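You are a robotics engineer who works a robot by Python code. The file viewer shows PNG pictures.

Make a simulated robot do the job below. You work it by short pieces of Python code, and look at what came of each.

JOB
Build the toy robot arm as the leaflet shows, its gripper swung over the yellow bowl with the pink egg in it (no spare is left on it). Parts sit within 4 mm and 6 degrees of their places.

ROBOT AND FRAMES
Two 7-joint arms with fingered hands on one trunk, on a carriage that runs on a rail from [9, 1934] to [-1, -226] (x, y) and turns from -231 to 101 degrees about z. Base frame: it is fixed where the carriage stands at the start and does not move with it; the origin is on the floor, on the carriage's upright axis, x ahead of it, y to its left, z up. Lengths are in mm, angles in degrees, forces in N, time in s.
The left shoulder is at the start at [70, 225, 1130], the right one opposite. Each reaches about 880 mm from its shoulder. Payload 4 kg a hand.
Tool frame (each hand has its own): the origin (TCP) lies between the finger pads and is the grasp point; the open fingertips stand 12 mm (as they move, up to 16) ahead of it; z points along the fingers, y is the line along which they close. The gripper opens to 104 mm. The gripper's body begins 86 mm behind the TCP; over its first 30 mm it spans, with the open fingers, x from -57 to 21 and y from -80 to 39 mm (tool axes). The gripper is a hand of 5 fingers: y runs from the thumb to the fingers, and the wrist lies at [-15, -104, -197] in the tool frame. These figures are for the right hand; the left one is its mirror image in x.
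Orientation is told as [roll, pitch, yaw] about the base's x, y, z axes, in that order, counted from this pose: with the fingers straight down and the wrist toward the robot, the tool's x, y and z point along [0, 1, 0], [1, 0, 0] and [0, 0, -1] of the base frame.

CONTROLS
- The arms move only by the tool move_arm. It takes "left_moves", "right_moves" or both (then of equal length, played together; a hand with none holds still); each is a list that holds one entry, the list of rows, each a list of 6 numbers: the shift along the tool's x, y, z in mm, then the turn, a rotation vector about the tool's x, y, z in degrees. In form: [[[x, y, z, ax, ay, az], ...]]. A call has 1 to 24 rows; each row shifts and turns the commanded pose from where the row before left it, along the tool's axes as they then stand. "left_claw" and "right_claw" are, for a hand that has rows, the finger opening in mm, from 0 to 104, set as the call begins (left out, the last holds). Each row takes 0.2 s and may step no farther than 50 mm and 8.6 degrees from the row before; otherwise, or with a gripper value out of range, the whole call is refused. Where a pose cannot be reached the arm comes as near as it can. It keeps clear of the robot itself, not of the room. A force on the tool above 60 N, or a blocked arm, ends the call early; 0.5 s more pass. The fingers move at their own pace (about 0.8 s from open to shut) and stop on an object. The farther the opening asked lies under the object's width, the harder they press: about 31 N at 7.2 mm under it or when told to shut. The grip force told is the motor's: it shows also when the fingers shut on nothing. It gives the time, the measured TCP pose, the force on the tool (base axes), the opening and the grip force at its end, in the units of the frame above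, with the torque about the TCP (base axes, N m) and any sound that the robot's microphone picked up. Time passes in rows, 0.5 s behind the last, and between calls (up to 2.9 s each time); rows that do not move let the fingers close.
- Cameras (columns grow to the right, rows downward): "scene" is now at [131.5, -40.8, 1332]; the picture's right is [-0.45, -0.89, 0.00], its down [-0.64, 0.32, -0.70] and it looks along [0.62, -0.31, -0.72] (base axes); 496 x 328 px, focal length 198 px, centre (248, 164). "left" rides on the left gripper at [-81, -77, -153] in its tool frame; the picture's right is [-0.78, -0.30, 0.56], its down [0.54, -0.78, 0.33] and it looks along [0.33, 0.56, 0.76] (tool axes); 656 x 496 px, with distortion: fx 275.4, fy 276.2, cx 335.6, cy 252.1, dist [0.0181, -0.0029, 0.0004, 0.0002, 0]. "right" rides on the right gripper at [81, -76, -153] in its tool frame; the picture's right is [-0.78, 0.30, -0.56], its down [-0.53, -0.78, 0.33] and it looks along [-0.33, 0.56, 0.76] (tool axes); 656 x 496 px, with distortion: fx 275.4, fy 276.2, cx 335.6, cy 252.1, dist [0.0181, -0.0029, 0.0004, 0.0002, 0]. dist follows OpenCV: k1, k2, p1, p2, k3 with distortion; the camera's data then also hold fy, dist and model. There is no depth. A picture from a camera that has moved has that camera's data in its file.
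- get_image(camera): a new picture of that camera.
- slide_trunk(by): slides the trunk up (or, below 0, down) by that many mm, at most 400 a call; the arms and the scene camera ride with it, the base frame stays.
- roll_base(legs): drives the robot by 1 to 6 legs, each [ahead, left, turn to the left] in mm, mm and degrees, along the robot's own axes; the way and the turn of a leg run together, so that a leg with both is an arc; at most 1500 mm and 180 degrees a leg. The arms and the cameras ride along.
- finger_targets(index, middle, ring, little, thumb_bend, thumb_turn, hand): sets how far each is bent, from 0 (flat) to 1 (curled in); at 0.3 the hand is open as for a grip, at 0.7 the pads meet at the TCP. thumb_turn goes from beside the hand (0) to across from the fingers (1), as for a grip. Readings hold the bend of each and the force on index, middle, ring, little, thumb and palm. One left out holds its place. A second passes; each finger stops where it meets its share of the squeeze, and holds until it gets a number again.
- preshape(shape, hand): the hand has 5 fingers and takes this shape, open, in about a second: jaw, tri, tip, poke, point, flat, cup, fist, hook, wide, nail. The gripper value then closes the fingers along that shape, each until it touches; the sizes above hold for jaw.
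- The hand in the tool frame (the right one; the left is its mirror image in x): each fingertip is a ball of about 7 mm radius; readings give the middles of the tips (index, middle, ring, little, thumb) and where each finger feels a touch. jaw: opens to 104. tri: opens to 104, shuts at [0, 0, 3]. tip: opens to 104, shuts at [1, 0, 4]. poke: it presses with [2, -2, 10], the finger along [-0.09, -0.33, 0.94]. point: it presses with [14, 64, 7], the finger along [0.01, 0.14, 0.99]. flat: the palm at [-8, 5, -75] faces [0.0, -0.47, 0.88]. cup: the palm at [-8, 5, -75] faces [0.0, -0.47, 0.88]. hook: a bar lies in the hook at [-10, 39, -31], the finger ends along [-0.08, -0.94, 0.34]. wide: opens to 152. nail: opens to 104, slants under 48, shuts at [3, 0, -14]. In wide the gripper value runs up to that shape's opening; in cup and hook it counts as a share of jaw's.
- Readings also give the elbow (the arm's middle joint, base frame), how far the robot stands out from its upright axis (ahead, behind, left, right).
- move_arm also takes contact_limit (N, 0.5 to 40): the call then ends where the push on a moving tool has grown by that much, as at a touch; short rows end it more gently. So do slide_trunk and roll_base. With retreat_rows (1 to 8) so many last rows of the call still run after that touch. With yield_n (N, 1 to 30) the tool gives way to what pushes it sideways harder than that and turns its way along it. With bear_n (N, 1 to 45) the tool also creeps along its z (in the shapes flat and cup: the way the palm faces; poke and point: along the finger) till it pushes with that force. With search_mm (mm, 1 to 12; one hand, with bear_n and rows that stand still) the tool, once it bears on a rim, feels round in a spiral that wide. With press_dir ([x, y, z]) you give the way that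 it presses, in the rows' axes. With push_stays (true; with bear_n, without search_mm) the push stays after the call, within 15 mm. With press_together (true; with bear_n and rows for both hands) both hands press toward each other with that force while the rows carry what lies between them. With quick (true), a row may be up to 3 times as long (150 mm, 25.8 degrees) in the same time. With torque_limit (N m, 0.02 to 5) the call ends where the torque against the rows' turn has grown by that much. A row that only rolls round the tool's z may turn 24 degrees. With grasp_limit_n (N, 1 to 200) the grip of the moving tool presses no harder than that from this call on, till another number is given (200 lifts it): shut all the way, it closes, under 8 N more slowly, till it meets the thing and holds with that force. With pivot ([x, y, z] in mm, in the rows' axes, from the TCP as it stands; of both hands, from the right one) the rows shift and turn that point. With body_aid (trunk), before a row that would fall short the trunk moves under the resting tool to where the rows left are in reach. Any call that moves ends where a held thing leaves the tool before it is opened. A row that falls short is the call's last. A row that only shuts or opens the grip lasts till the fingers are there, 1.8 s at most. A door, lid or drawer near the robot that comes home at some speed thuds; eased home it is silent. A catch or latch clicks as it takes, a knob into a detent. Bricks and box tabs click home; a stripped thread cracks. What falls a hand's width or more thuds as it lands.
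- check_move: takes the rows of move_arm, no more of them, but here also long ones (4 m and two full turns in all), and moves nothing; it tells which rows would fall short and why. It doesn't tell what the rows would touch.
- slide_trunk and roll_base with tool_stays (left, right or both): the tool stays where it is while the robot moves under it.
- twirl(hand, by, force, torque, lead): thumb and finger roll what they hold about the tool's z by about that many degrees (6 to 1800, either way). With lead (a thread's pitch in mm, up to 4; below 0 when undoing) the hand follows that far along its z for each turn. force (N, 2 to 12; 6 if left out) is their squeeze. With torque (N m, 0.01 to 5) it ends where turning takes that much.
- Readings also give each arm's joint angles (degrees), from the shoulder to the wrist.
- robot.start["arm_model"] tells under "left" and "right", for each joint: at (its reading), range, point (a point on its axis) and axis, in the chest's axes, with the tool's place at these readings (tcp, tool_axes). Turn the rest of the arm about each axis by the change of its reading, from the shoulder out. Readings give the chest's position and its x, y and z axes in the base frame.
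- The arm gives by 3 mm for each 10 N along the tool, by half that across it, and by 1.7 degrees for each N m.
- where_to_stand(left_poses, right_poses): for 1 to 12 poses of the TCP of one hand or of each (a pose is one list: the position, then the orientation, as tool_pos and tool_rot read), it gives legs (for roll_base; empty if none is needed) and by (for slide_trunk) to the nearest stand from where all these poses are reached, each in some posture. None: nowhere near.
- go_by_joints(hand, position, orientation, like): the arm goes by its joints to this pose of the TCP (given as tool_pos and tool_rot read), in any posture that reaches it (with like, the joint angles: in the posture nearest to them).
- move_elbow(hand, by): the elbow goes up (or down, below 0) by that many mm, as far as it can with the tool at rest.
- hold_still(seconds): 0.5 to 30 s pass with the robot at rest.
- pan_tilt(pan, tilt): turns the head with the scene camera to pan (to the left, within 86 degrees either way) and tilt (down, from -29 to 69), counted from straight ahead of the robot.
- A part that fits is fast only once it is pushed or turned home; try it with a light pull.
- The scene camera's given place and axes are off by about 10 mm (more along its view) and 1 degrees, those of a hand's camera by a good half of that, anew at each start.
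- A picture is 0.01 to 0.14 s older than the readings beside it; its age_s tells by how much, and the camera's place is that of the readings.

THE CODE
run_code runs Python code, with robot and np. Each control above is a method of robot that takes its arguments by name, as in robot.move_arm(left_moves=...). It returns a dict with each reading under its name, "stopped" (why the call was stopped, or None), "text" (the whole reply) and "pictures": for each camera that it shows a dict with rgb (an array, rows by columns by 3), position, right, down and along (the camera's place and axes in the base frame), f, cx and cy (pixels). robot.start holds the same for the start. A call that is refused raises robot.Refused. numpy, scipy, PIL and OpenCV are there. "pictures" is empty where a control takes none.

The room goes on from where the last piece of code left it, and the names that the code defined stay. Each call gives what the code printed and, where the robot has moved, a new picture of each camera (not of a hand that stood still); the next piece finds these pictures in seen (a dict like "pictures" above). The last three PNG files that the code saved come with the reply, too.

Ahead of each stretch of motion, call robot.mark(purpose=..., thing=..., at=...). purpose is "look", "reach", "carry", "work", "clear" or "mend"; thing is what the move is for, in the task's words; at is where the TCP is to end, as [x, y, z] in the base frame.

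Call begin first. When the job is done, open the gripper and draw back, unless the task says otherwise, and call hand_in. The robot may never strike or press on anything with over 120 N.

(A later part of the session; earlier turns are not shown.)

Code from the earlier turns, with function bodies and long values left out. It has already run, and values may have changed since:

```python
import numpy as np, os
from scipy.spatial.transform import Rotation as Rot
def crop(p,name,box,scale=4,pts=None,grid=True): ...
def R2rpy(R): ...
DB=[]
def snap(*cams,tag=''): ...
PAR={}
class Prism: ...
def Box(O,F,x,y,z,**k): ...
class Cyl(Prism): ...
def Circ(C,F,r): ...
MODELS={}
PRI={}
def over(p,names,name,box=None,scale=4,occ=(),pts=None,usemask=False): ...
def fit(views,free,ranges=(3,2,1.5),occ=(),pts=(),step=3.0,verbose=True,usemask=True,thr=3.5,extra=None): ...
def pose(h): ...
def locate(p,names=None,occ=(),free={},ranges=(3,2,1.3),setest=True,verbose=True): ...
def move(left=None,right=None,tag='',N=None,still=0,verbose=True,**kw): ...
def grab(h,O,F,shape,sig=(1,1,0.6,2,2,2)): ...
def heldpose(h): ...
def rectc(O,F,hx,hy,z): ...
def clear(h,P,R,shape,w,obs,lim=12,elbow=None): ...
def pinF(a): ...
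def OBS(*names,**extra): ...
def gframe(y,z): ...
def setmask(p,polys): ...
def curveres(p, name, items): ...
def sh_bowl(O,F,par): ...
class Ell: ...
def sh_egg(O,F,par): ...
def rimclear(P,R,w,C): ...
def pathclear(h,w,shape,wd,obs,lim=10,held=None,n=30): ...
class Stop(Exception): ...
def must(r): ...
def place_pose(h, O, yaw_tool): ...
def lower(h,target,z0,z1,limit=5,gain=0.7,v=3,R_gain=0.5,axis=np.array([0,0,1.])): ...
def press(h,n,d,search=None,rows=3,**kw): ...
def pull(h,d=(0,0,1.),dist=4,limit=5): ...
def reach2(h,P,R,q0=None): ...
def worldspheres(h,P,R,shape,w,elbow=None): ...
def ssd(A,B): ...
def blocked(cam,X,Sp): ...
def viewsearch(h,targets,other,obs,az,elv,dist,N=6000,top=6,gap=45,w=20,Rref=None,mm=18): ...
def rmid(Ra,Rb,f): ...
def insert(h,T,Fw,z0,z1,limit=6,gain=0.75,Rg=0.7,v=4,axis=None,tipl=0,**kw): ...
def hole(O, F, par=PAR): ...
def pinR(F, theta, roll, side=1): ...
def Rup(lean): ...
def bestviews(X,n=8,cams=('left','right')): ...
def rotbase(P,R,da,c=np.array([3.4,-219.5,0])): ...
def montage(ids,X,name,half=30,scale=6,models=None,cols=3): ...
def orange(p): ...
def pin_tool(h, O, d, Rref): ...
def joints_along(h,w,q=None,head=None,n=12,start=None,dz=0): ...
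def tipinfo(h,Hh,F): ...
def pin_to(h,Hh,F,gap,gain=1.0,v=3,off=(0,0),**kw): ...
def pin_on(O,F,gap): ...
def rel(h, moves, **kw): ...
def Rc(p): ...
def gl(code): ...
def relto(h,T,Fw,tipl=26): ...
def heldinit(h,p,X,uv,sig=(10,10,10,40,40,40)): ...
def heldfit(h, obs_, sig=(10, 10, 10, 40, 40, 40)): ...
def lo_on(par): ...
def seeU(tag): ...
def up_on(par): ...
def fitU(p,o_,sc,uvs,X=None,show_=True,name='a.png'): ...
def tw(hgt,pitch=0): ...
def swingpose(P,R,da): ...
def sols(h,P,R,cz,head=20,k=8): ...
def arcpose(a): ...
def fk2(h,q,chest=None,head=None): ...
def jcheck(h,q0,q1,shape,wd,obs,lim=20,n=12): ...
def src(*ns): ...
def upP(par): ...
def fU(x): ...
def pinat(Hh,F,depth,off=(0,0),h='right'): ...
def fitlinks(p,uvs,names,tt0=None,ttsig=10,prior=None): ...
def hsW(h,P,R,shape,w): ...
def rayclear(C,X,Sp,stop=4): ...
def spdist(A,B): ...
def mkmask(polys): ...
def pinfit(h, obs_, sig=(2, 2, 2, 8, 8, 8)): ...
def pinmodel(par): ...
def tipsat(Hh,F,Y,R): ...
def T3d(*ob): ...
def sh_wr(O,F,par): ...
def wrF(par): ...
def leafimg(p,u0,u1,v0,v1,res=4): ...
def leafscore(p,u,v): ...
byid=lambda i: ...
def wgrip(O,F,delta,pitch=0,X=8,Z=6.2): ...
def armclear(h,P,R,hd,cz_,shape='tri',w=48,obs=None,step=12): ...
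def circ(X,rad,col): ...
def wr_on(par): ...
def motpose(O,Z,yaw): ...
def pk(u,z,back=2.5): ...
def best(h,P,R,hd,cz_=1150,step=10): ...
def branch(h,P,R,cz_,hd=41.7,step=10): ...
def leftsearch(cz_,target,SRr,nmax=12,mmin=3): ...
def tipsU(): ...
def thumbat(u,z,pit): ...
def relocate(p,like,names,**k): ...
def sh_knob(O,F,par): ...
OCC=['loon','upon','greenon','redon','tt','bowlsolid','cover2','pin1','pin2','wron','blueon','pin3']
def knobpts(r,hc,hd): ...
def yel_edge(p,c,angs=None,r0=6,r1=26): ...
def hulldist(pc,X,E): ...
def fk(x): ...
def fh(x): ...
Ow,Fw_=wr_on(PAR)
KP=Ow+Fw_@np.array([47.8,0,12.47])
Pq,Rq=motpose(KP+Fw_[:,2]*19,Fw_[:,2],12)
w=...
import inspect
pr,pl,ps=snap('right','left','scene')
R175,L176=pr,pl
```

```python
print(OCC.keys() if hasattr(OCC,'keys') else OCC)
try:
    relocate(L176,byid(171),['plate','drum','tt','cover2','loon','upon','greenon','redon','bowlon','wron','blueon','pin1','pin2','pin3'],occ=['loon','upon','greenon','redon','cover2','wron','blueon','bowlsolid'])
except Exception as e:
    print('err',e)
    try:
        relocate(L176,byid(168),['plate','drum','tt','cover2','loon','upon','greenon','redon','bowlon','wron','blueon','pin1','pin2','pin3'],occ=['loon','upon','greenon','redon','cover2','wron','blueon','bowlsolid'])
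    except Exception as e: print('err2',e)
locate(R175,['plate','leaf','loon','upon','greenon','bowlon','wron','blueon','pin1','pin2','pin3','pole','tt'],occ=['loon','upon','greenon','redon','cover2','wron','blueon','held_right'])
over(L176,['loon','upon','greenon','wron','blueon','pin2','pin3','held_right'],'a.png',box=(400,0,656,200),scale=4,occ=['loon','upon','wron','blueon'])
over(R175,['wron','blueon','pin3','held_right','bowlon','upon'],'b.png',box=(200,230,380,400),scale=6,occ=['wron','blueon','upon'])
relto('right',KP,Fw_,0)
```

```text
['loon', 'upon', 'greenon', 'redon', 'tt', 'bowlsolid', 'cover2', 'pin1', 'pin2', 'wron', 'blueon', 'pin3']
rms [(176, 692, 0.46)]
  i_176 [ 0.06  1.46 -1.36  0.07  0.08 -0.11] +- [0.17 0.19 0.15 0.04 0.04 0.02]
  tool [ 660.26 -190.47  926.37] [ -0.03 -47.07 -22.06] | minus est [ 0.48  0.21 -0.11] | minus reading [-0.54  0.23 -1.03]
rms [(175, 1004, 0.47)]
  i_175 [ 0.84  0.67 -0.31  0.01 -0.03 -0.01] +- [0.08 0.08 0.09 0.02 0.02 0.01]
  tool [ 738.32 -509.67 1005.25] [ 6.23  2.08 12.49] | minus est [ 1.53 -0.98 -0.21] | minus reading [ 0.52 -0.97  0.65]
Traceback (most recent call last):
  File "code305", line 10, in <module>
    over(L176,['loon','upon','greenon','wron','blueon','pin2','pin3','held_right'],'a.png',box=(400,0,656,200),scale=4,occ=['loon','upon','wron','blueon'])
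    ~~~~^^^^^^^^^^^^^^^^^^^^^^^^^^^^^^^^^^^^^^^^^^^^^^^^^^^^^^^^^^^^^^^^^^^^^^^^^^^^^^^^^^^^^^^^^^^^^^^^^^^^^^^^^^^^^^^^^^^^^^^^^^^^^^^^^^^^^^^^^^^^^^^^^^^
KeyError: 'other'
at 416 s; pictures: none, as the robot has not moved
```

```python
print(byid(96)['other'].keys())
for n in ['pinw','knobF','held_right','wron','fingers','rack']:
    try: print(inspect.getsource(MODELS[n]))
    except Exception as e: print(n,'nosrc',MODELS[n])
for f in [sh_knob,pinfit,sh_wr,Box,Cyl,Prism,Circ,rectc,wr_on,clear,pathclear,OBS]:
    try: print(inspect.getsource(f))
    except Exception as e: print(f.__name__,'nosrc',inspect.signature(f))
```

```text
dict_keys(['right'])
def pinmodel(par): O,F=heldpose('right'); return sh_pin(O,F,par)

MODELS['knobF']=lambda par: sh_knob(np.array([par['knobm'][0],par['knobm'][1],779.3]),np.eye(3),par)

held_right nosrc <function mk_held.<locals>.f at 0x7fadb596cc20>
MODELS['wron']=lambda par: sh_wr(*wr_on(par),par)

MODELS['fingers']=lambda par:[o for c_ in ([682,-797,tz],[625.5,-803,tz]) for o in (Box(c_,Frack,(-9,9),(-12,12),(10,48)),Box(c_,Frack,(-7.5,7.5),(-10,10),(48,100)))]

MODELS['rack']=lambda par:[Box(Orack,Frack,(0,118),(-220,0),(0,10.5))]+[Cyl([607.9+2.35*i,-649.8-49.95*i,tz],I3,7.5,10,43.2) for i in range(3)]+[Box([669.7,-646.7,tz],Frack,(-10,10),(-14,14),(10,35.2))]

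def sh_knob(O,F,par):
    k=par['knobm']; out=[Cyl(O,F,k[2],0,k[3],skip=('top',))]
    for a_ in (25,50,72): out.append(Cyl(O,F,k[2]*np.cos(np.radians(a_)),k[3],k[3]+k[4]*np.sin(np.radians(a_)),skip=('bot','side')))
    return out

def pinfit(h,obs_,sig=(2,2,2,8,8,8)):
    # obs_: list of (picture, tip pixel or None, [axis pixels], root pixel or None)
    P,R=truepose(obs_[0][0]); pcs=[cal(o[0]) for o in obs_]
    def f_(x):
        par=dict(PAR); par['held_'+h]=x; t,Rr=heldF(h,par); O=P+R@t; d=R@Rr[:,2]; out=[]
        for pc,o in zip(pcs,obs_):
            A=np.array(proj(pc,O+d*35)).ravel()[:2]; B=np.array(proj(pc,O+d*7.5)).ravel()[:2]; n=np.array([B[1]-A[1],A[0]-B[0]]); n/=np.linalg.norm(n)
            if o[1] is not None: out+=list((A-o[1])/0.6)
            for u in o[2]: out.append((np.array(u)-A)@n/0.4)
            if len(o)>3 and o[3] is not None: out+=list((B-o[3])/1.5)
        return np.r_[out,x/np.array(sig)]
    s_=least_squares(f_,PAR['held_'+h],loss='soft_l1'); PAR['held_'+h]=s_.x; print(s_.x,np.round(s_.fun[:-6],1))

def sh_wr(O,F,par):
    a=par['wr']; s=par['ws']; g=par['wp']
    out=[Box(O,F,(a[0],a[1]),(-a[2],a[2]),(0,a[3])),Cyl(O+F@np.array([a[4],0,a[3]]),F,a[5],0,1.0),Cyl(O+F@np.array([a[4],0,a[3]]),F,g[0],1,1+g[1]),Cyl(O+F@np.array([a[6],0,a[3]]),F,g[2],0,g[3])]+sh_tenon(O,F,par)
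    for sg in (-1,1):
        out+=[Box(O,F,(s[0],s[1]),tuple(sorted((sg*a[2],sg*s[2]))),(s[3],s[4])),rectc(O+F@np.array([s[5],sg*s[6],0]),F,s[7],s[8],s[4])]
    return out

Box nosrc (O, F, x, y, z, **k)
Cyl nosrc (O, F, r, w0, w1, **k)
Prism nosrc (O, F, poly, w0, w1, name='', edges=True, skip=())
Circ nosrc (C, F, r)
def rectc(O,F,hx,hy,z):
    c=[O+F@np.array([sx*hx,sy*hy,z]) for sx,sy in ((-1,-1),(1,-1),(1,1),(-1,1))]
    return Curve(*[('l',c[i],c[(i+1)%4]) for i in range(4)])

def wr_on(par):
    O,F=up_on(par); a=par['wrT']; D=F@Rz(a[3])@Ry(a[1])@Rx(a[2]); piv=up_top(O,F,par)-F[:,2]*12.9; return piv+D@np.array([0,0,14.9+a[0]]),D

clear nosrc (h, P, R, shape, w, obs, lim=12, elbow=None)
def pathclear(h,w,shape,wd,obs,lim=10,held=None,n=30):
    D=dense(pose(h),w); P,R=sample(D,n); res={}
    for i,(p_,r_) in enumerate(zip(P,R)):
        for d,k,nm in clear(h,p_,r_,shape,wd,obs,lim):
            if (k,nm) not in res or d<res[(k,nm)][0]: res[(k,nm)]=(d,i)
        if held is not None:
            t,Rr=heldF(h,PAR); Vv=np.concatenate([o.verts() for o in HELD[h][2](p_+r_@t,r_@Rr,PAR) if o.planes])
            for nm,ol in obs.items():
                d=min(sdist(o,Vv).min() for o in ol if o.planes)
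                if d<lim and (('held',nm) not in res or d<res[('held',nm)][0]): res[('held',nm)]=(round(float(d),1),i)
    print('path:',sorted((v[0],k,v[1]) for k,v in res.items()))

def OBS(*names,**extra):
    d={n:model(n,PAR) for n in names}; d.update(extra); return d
at 416 s; pictures: none, as the robot has not moved
```

```python
print(PAR['knobm'],PAR['wr'],PAR['ws'],PAR['wp'],PAR['held_right'])
MODELS['knobw']=lambda par: sh_knob(*heldpose('right'),par)
fit([(R175,['wron','blueon','upon','greenon','pin3','pin2']),(L176,['wron','blueon','upon','greenon','pin3','pin2'])],{'wrT':[0,1,2,3],'upT':[0,1,2,3]},occ=OCC,ranges=(2,1.5))
Ow,Fw_=wr_on(PAR); a=PAR['wr']; KP=Ow+Fw_@np.array([a[6],0,a[3]]); print(KP,np.degrees(Rot.from_matrix(Fw_).as_euler('ZYX')))
over(L176,['upon','wron','blueon','pin3','knobw'],'a.png',box=(490,0,640,110),scale=7,occ=['loon','upon','wron','blueon'])
over(R175,['wron','blueon','pin3','knobw','upon'],'b.png',box=(240,240,380,380),scale=7,occ=['wron','blueon','upon'])
relto('right',KP,Fw_,0)
```

```text
[ 747.59 -614.96    8.96   16.46    9.75] [-14.65  59.44  13.81  12.47   2.9   11.86  47.78] [36.5  60.24 32.1  -2.75 12.38 48.2  22.9   7.2   4.8 ] [4.   8.95 4.06 8.41] [ 0.2  4.  -0.1  0.4 -0.2  0. ]
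rms [(175, 717, 0.59), (176, 547, 0.56)]
  wrT [ 0.76  0.63 -0.63  0.75] +- [0.09 0.07 0.12 0.09]
  upT [-1.29  1.18  1.92  1.18] +- [0.04 0.04 0.05 0.03]
[ 738.57 -506.53  973.49] [-78.29   2.7   -0.59]
root [ 1.72  1.72 18.21] tip [ 1.72  1.72 18.21] rot [ 1.38 -0.3  76.95]
at 416 s; pictures: a.png, b.png
```

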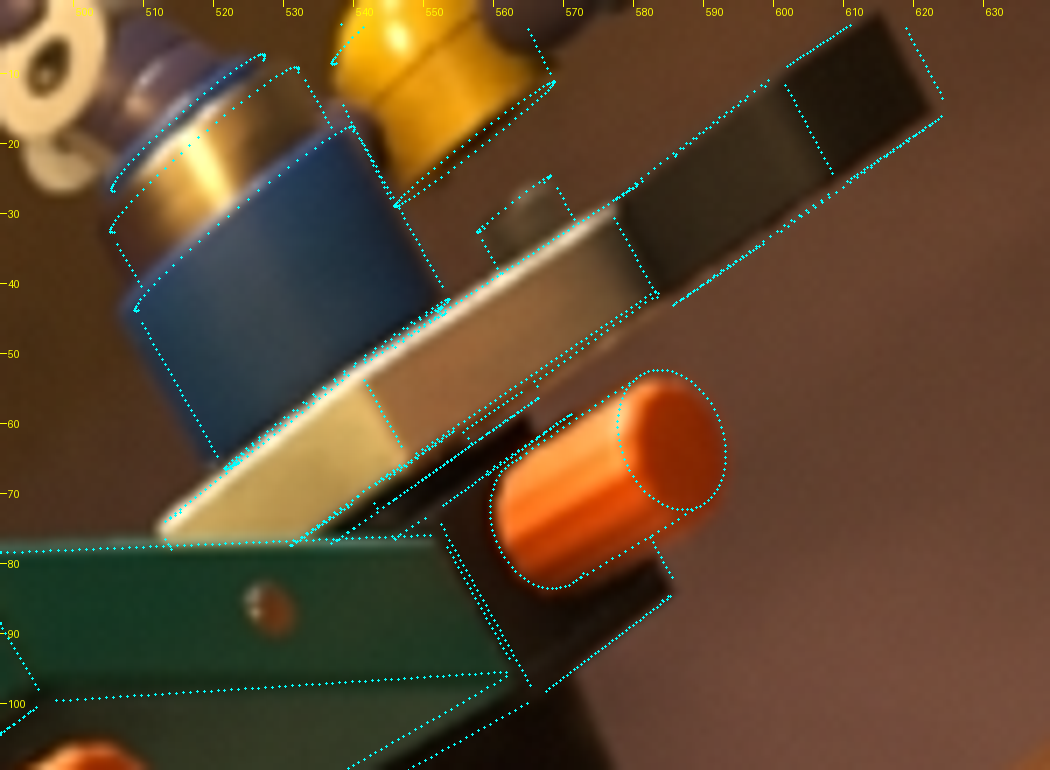

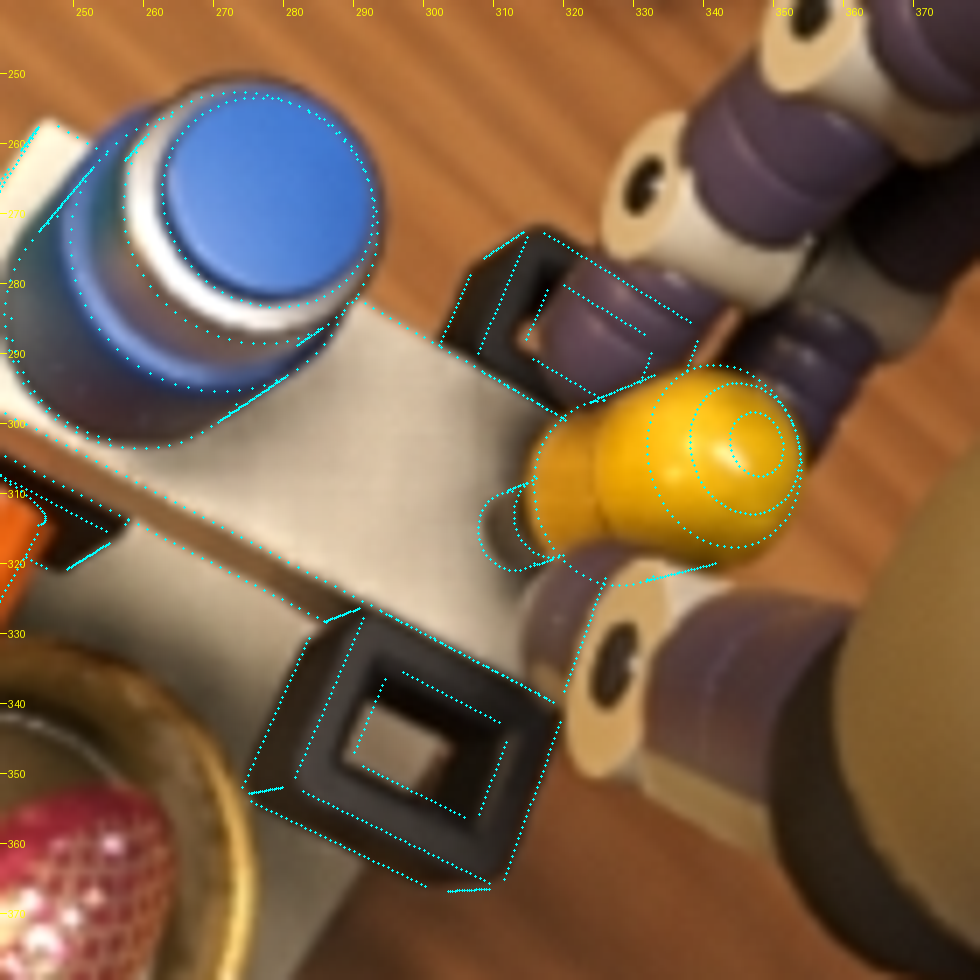

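```python
robot.mark(purpose='work',thing='yellow knob',at=[737,-509,987])
O,F=heldpose('right')
Fm=Rot.align_vectors([Fw_[:,2]],[F[:,2]])[0].as_matrix()@F
r=insert('right',KP,Fm,11,0.5,limit=3,gain=0.85,Rg=0.7,v=1.8)
print(r['text'][-600:])
pr,pl=snap('right','left')
crop(pl,'a.png',(490,0,640,110),7)
crop(pr,'b.png',(260,240,400,380),7)
```

```text
t 418.4 stopped: None chest [-2.1, -222.0, 1082.9] [-4.2, -220.5, 41.7]
right [736.0, -506.7, 988.2] [5.8, 3.1, 12.2] F [0.4, 0.1, -0.2] M [-0.01, -0.01, 0.03] w 9.3 gf 7.7 tri ff [5.7, 4.6, 0.0, 0.0, 7.5, 0.1] 
   q [48.5, 115.3, -51.7, 85.8, 108.1, -56.6, 7.2] el [342.1, -639.5, 1176.6]
now [0.13 0.18 0.68] [ 0.25 -0.3  -0.  ]
7], [-9.1, 12.8, 4.1], [-25.0, -4.6, -65.5], [-36.7, -6.0, -69.7], [1.4, -11.7, 3.5]]
right_touch: [[5.1, 9.1, 3.1], [-5.0, 9.5, 4.2], -, -, [1.0, -6.6, 2.0]]
right_joint angles: [48.5, 115.3, -51.7, 85.8, 108.1, -56.6, 7.2]
right_elbow: [342.1, -639.5, 1176.6]
right joints allow a turn about the tool's z of: [150.0, -80.0]
trunk travel left (down, up): [-577.0, 363.0]
robot x, y, heading: [-4.2, -220.5, 41.7]
stands out: [1675.0, 243.0, 1858.0, 775.0]
chest position: [-2.1, -222.0, 1082.9]
chest axes: [[0.7495, 0.662, 0.0], [-0.662, 0.7495, 0.0], [0.0, 0.0, 1.0]]
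head pan, tilt: [-48.1, 35.0]
at 418 s; pictures: scene, right, a.png, b.png
```

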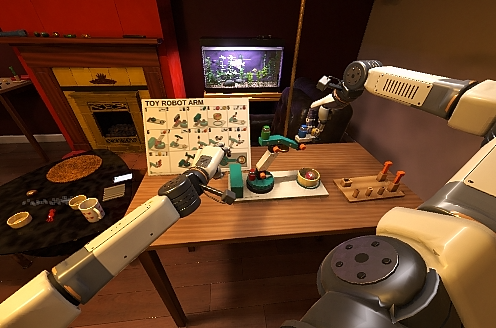

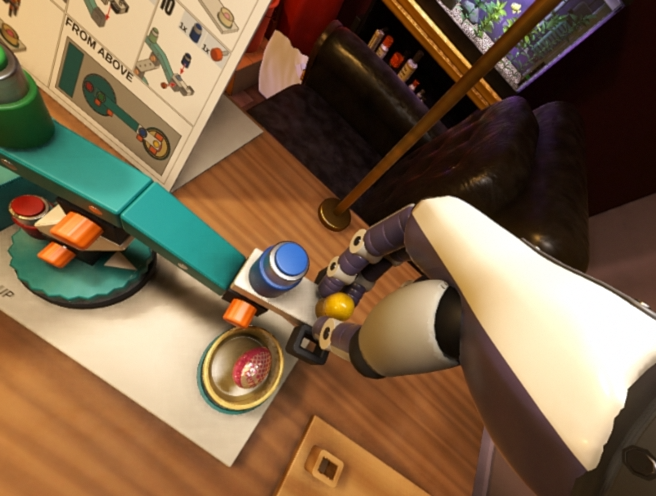

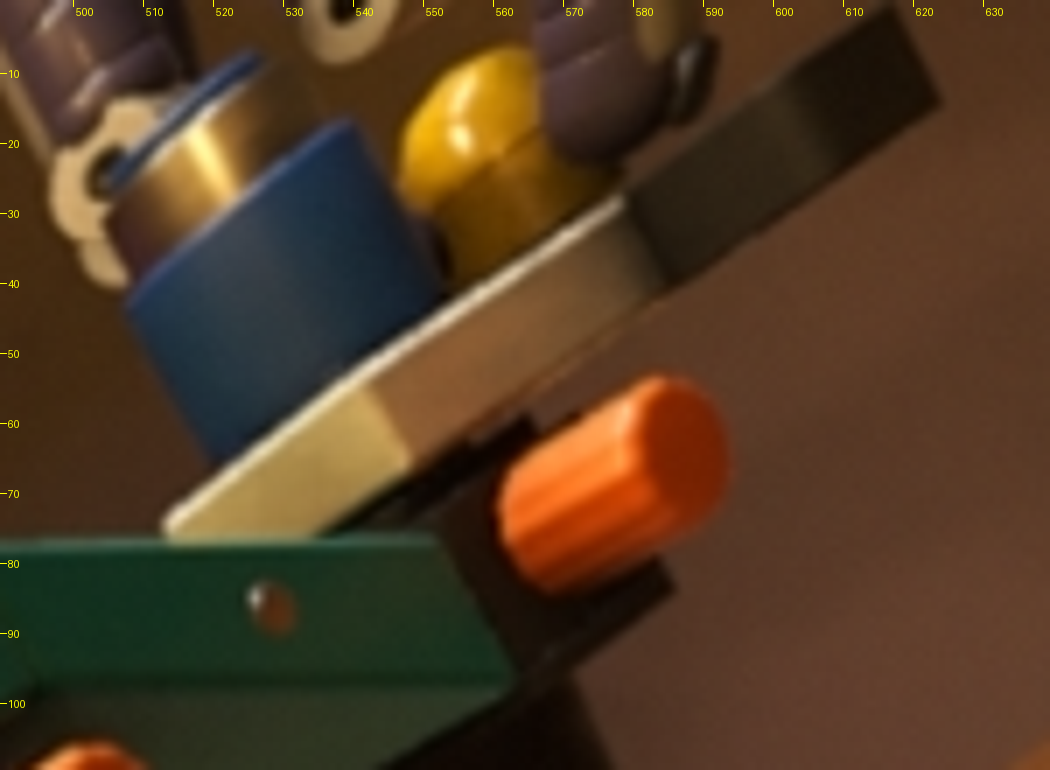

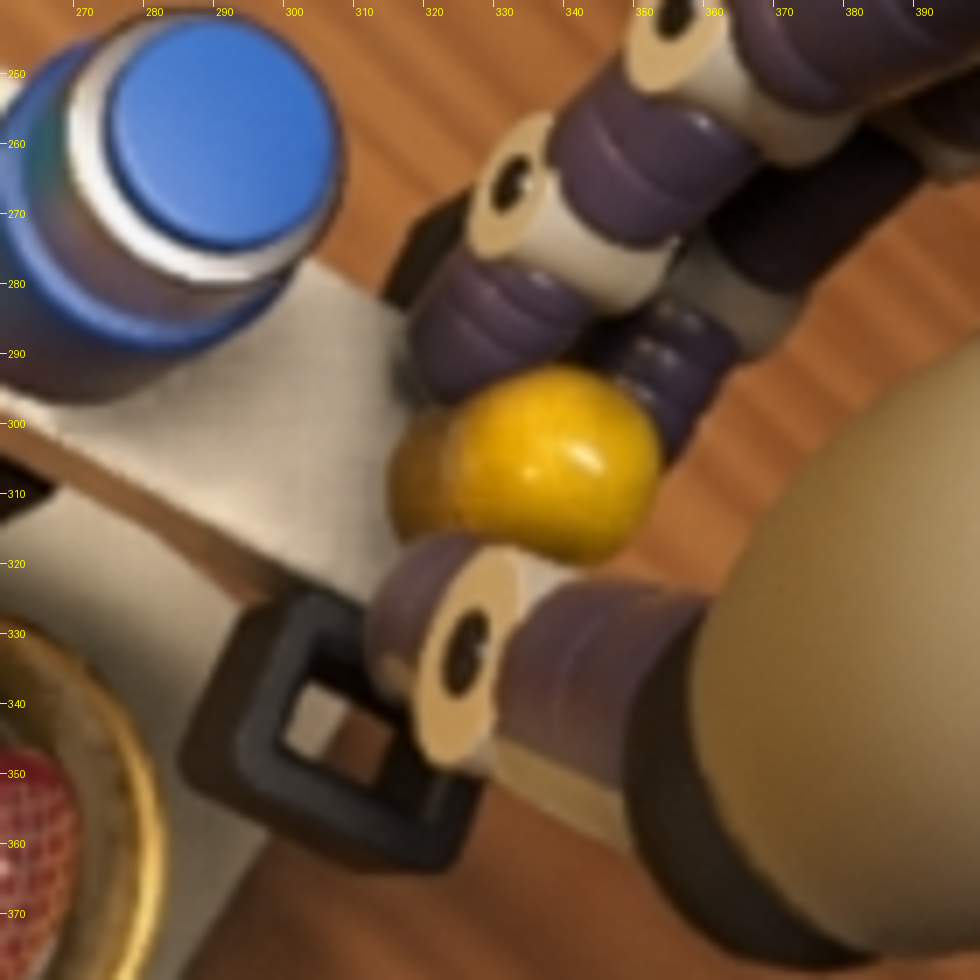

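```python
r=rel('right',[(-Fw_[:,2]*4.0,4)],contact_limit=4.5)
print(r['stopped'], r.get('sound'), [l for l in r['text'].split('\n') if 'sound' in l or 'click' in l or 'snap' in l])
relto('right',KP,Fw_,0)
pr,pl=snap('right','left')
crop(pl,'a.png',(490,0,640,110),7)
```

```text
  >> []
t 419.7 stopped: None chest [-2.3, -222.1, 1082.9] [-4.2, -220.6, 41.6]
right [735.9, -507.2, 985.2] [5.7, 2.9, 12.2] F [1.7, -2.3, 3.2] M [0.02, -0.02, 0.0] w 9.9 gf 11.2 tri ff [5.2, 6.7, 0.0, 0.0, 9.6, 0.0] 
   q [48.8, 115.5, -52.5, 86.2, 108.0, -55.8, 7.3] el [339.7, -640.1, 1179.6]
   tips [9.0, 10.9, 4.5] [-0.4, -11.9, 3.4]
None None []
root [-0.1  -0.13 -2.01] tip [-0.1  -0.13 -2.01] rot [ 0.34 -0.23 76.65]
at 420 s; pictures: scene, right, a.png
```

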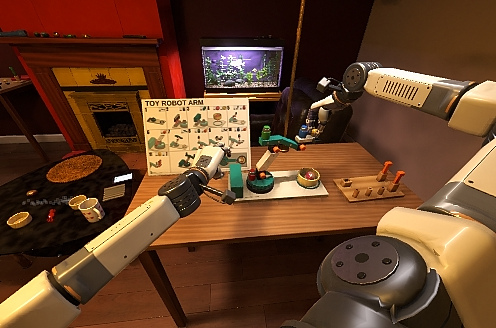

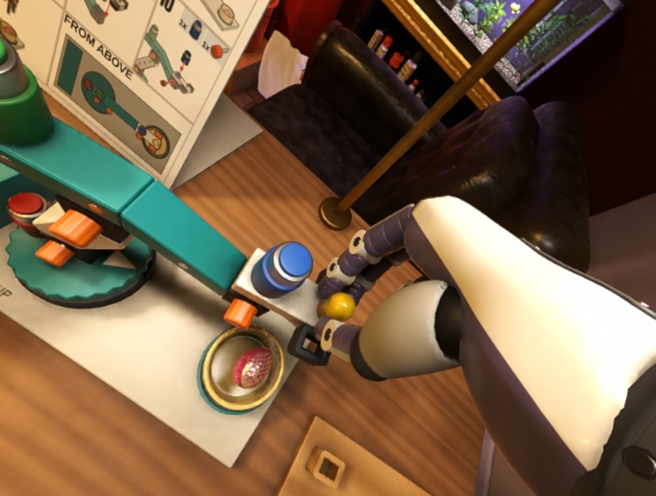

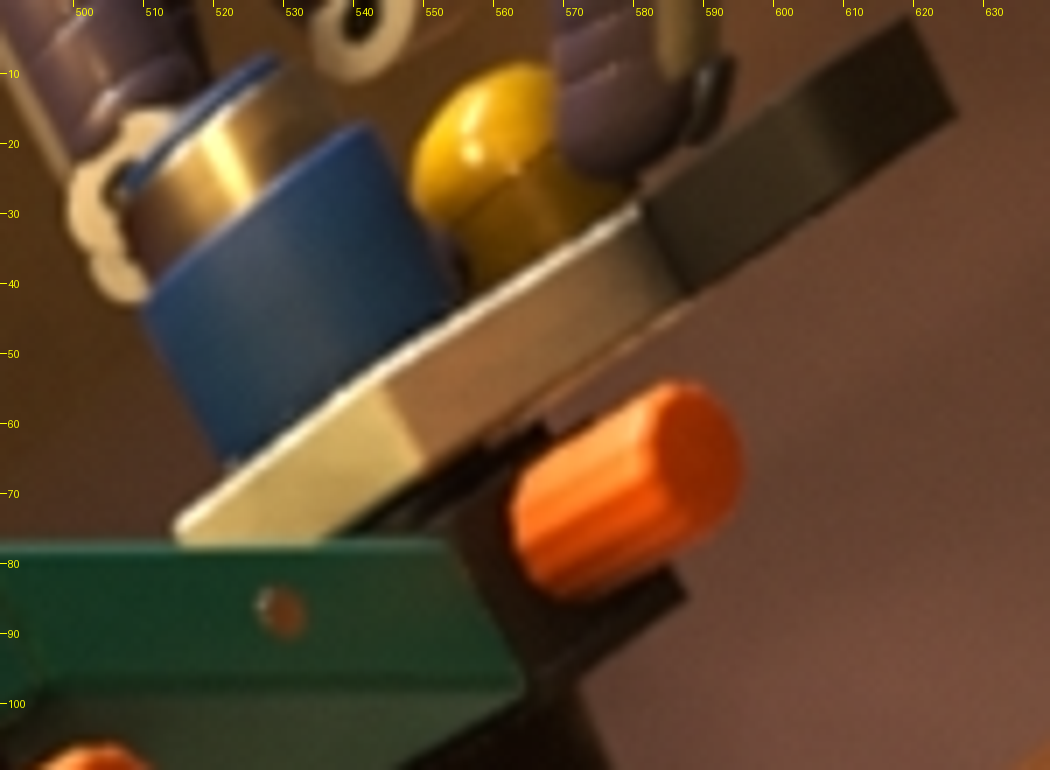

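```python
r=rel('right',[(-Fw_[:,2]*2.4,3)],contact_limit=3.5)
relto('right',KP,Fw_,0)
pr,pl=snap('right','left')
crop(pl,'a.png',(490,0,640,110),7)
crop(pr,'b.png',(260,240,400,380),7)
```

```text
>> []
t 420.5 stopped: None chest [-2.5, -222.2, 1082.9] [-4.2, -220.6, 41.6]
right [735.5, -505.2, 984.8] [5.6, 2.7, 12.2] F [1.7, -3.2, 4.1] M [0.0, -0.02, 0.01] w 9.9 gf 11.2 tri ff [5.3, 7.3, 0.0, 0.1, 10.4, 0.0] 
   q [48.7, 115.3, -52.6, 86.2, 107.9, -55.6, 7.3] el [338.1, -640.5, 1176.4]
   tips [8.5, 10.9, 3.1] [-0.4, -11.9, 3.4]
root [-2.1  -0.06 -2.5 ] tip [-2.1  -0.06 -2.5 ] rot [ 0.44 -0.44 76.66]
at 421 s; pictures: scene, a.png, b.png
```

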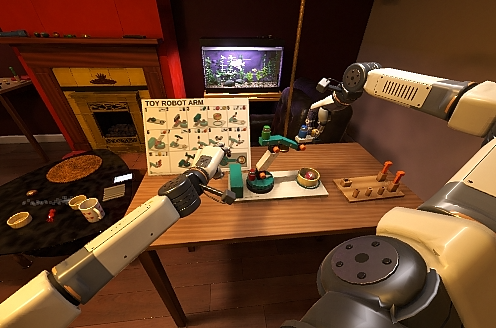

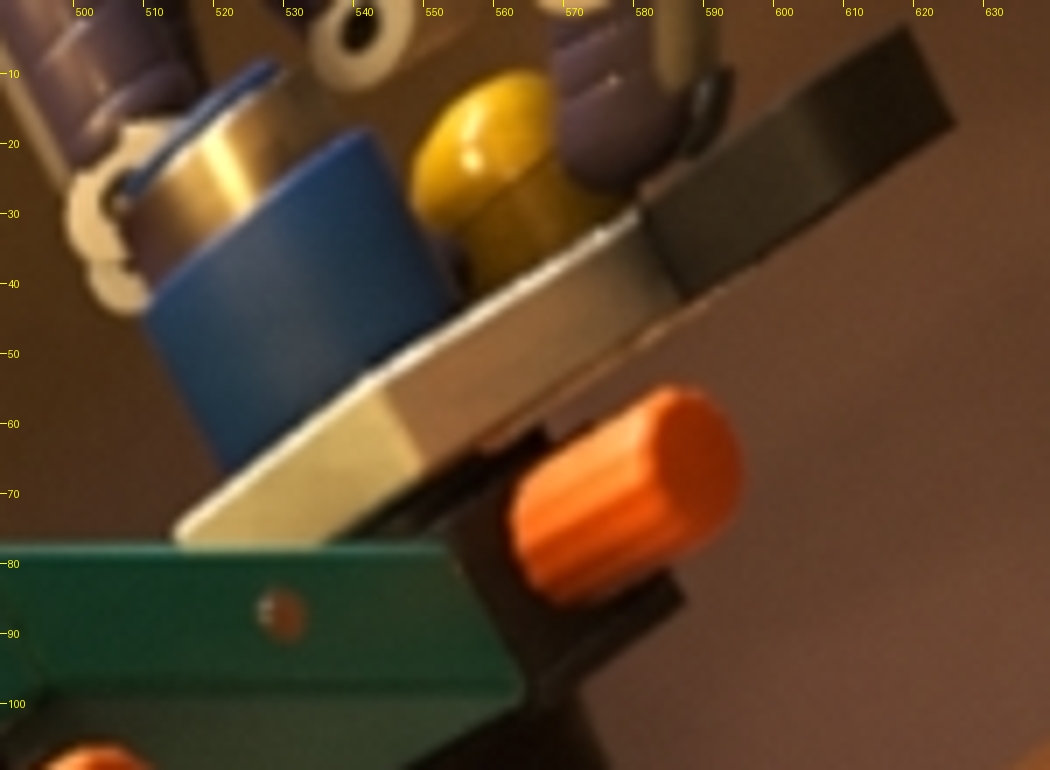

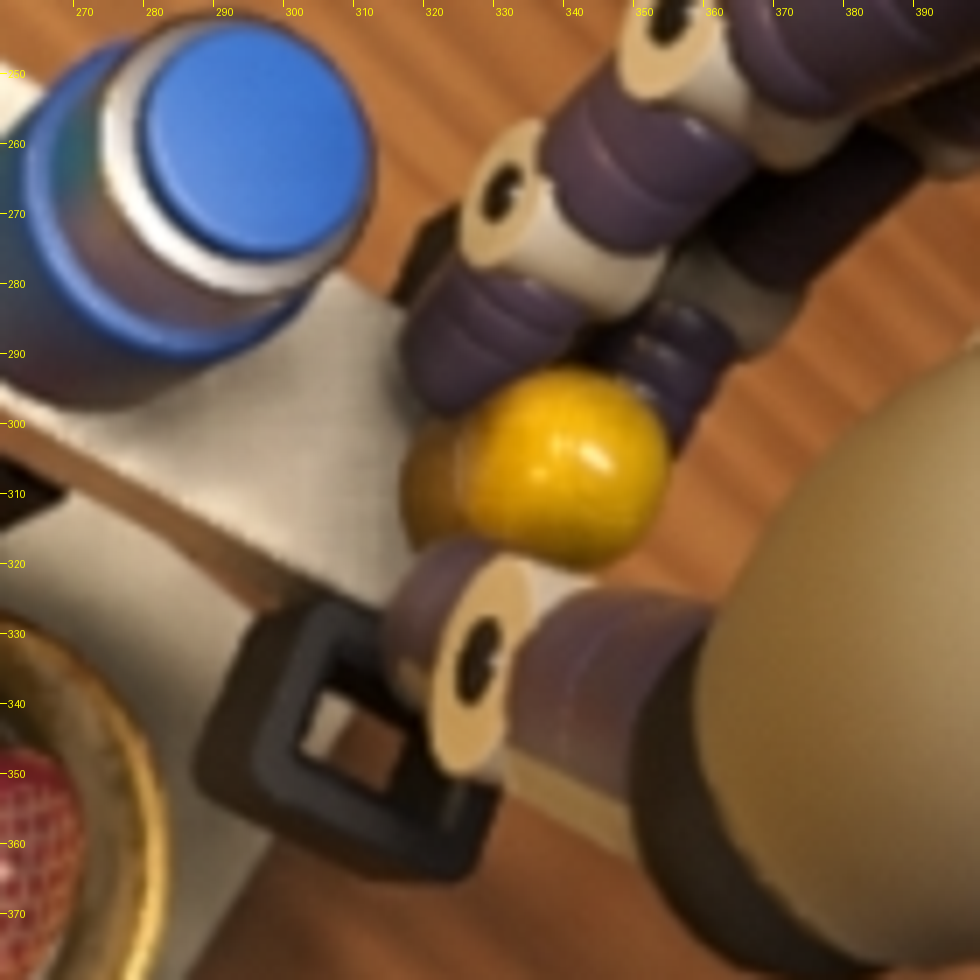

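```python
R180,L180=pr,pl
R180['mask']=byid(80)['mask']; L180['mask']=byid(116)['mask']
relocate(L180,L176,['plate','drum','tt','cover2','redon','bowlon','loon'],occ=OCC)
locate(R180,['plate','leaf','bowlon','pole','tt','drum'],occ=OCC+['held_right'])
sv={k:PAR[k].copy() for k in ['loT','upT','wrT']}
fit([(R180,['wron','blueon','upon','greenon','pin3','pin2','loon']),(L180,['wron','blueon','upon','greenon','pin3','pin2','loon'])],{'wrT':[0,1,2,3],'upT':[0,1,2,3],'loT':[0,1,2,3]},occ=OCC,ranges=(3,2,1.5))
PAR['knT']=np.zeros(3); PRI['knT']=type(PRI['wrT'])(PRI['wrT']) if False else None
print(PRI['wrT'])
def kn_on(par):
    O,F=wr_on(par); a=par['wr']; return O+F@(np.array([a[6],0,a[3]])+par['knT']),F
MODELS['knobon']=lambda par: sh_knob(*kn_on(par),par)
over(L180,['wron','blueon','knobon'],'a.png',box=(520,0,630,70),scale=9,occ=['loon','upon','wron','blueon'])
over(R180,['wron','blueon','knobon'],'b.png',box=(270,260,380,370),scale=9,occ=['wron','blueon','upon'])
```

```text
rms [(183, 224, 0.37)]
  i_183 [ 0.11  0.69  0.15 -0.08  0.04 -0.04] +- [0.2  0.27 0.22 0.06 0.05 0.05]
  tool [ 661.33 -190.93  926.79] [  0.07 -46.97 -22.03] | minus est [ 1.07 -0.46  0.42] | minus reading [ 0.93 -0.03 -0.91]
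rms [(182, 298, 0.38)]
  i_182 [-0.63 -0.45 -1.09 -0.09 -0.09  0.1 ] +- [0.27 0.28 0.17 0.04 0.04 0.02]
  tool [ 736.08 -507.38  985.38] [ 5.63  2.84 12.12] | minus est [ 0.58 -2.18  0.58] | minus reading [ 0.58 -2.18  0.58]
rms [(182, 796, 0.63), (183, 628, 0.6)]
  wrT [ 0.03 -0.2  -2.03  0.53] +- [0.1  0.07 0.13 0.1 ]
  upT [-1.23  1.85  2.63  1.43] +- [0.09 0.05 0.13 0.18]
  loT [ 1.06  1.01 -2.17 -2.62] +- [0.08 0.02 0.08 0.17]
(array([0., 1., 0., 0.]), array([0.7, 2. , 1.5, 2. ]))
at 421 s; pictures: a.png, b.png
```

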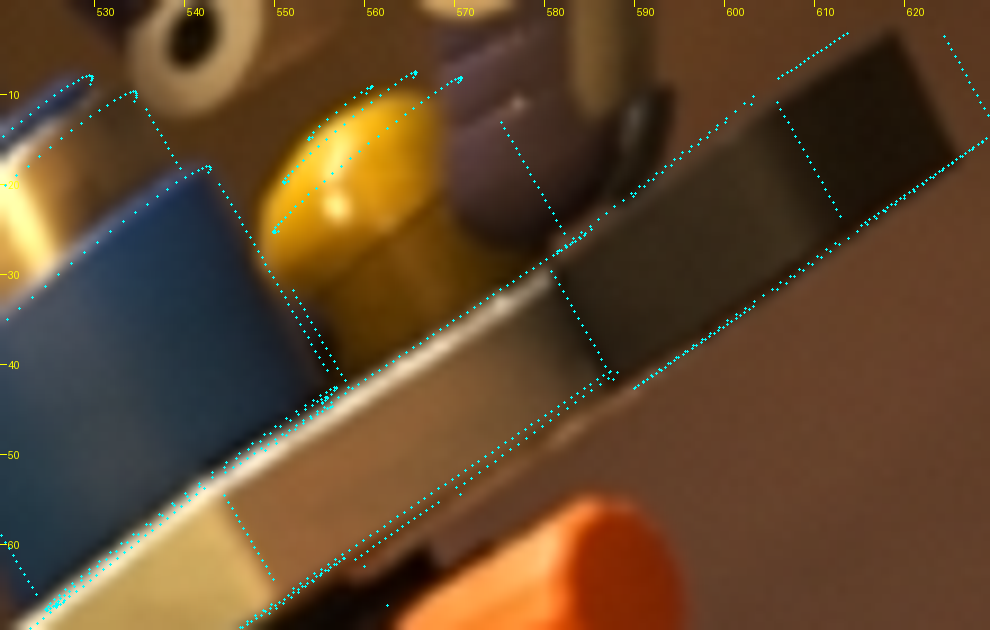

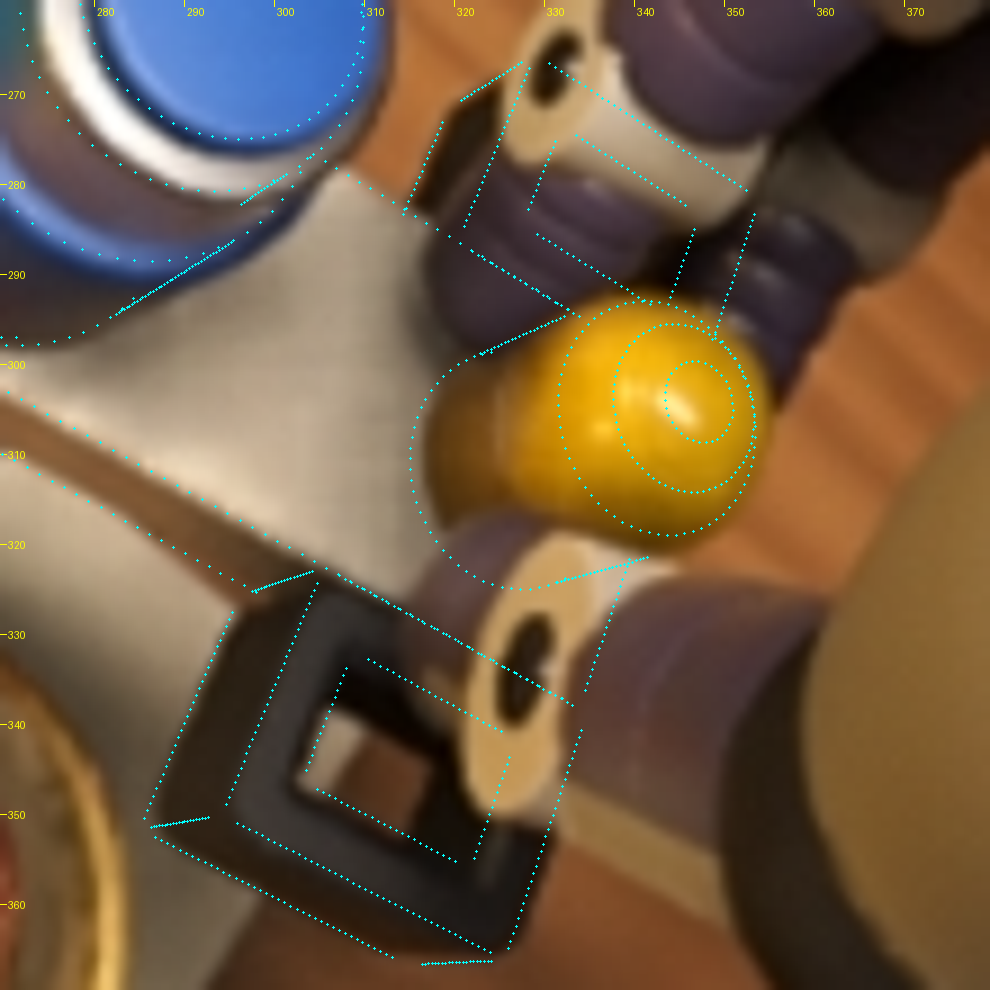

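```python
r=rel('right',[(-Fw_[:,2]*2.4+Fw_[:,0]*1.5+Fw_[:,1]*0.4,3)],contact_limit=4)
relto('right',KP,Fw_,0)
print(r['right_touch'] if 'right_touch' in r else None)
pr,pl=snap('right','left')
crop(pl,'a.png',(520,0,630,70),9)
crop(pr,'b.png',(270,260,380,370),9)
```

```text
>> []
t 421.5 stopped: None chest [-2.7, -221.9, 1082.4] [-4.2, -220.5, 41.7]
right [734.8, -507.7, 983.0] [5.7, 2.8, 12.3] F [0.2, -0.8, 5.1] M [0.02, 0.01, 0.05] w 9.9 gf 11.2 tri ff [6.0, 6.9, 0.0, 0.0, 10.6, 0.1] 
   q [49.0, 115.4, -53.2, 86.0, 108.2, -55.3, 6.8] el [338.1, -640.5, 1176.4]
   tips [9.0, 10.6, 3.6] [-0.4, -11.9, 3.4]
root [ 0.26 -1.26 -4.21] tip [ 0.26 -1.26 -4.21] rot [ 0.42 -0.29 76.75]
[[6.7, 8.9, 2.0], [-5.7, 9.6, 5.1], None, None, [-1.4, -7.3, 1.5]]
at 421 s; pictures: scene, a.png, b.png
```

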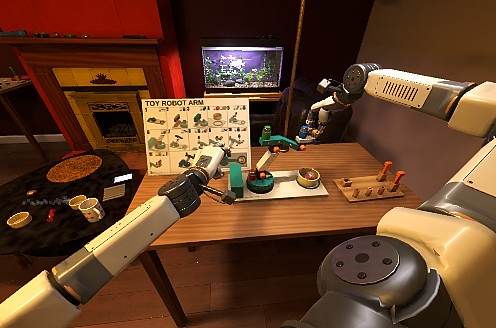

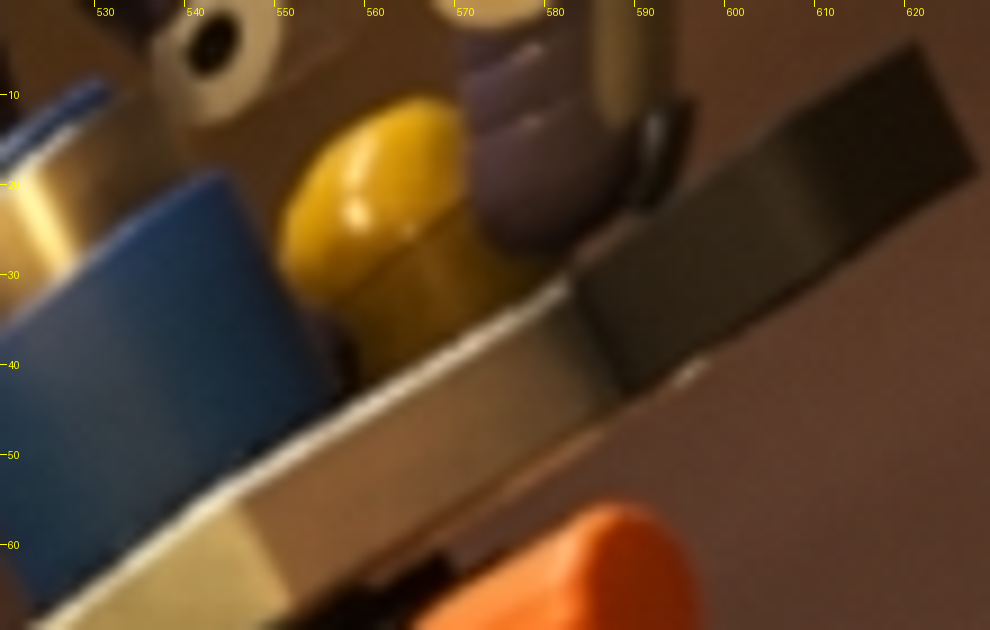

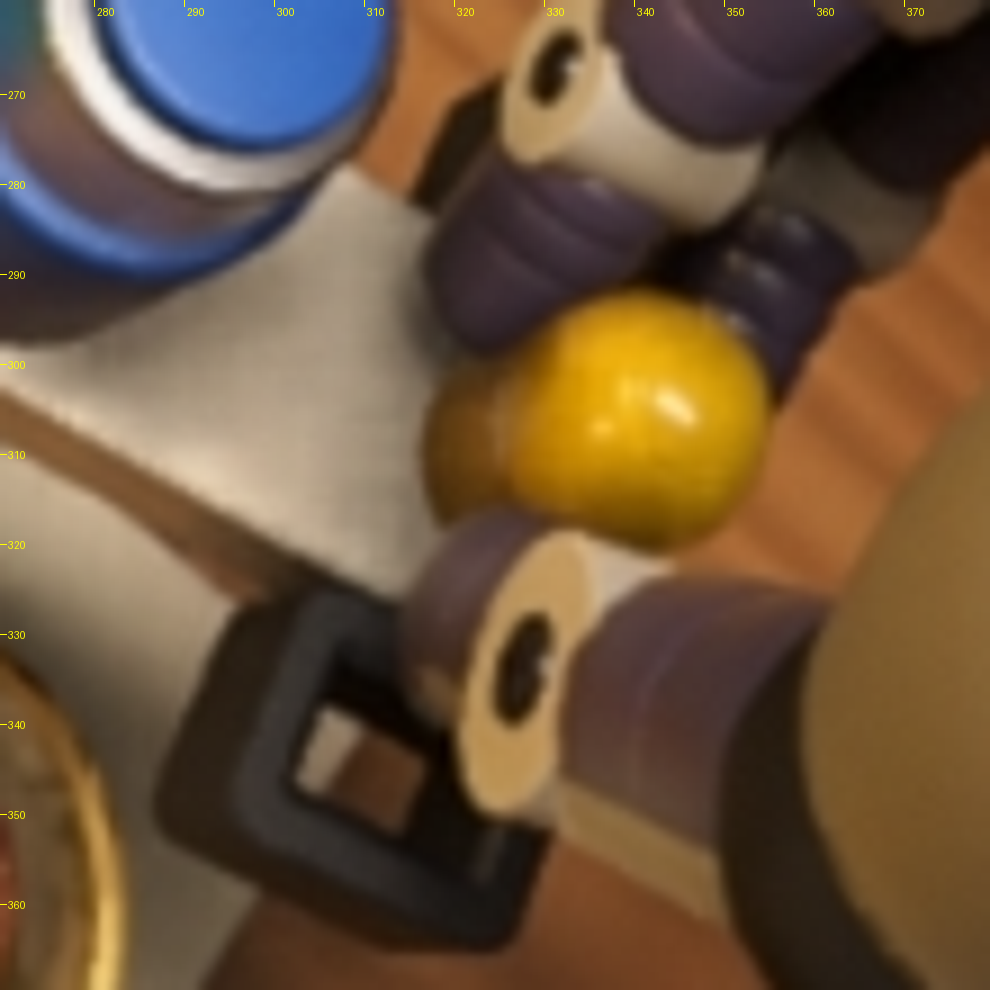

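```python
r=rel('right',[(Fw_[:,2]*5.0-Fw_[:,0]*0.5+Fw_[:,1]*1.0,2),(Fw_[:,2]*3.5-Fw_[:,0]*1.0,3)],contact_limit=8)
relto('right',KP,Fw_,0)
pr,pl=snap('right','left')
crop(pl,'a.png',(520,0,630,70),9)
crop(pr,'b.png',(270,260,380,370),9)
```

```text
>> []
t 422.8 stopped: None chest [-2.2, -222.1, 1082.4] [-4.2, -220.5, 41.7]
right [736.0, -506.1, 987.6] [5.6, 3.1, 12.2] F [0.0, -1.2, 0.3] M [0.0, 0.02, -0.01] w 8.8 gf 7.7 tri ff [6.1, 5.1, 0.0, 0.0, 7.2, 0.1] 
   q [48.6, 115.0, -51.8, 85.5, 108.0, -56.5, 7.0] el [345.0, -636.0, 1176.5]
   tips [8.6, 12.2, 3.8] [1.5, -13.4, 3.0]
root [-1.25  0.12  0.33] tip [-1.25  0.12  0.33] rot [ 0.1  -0.18 76.64]
at 423 s; pictures: scene, right, a.png, b.png
```

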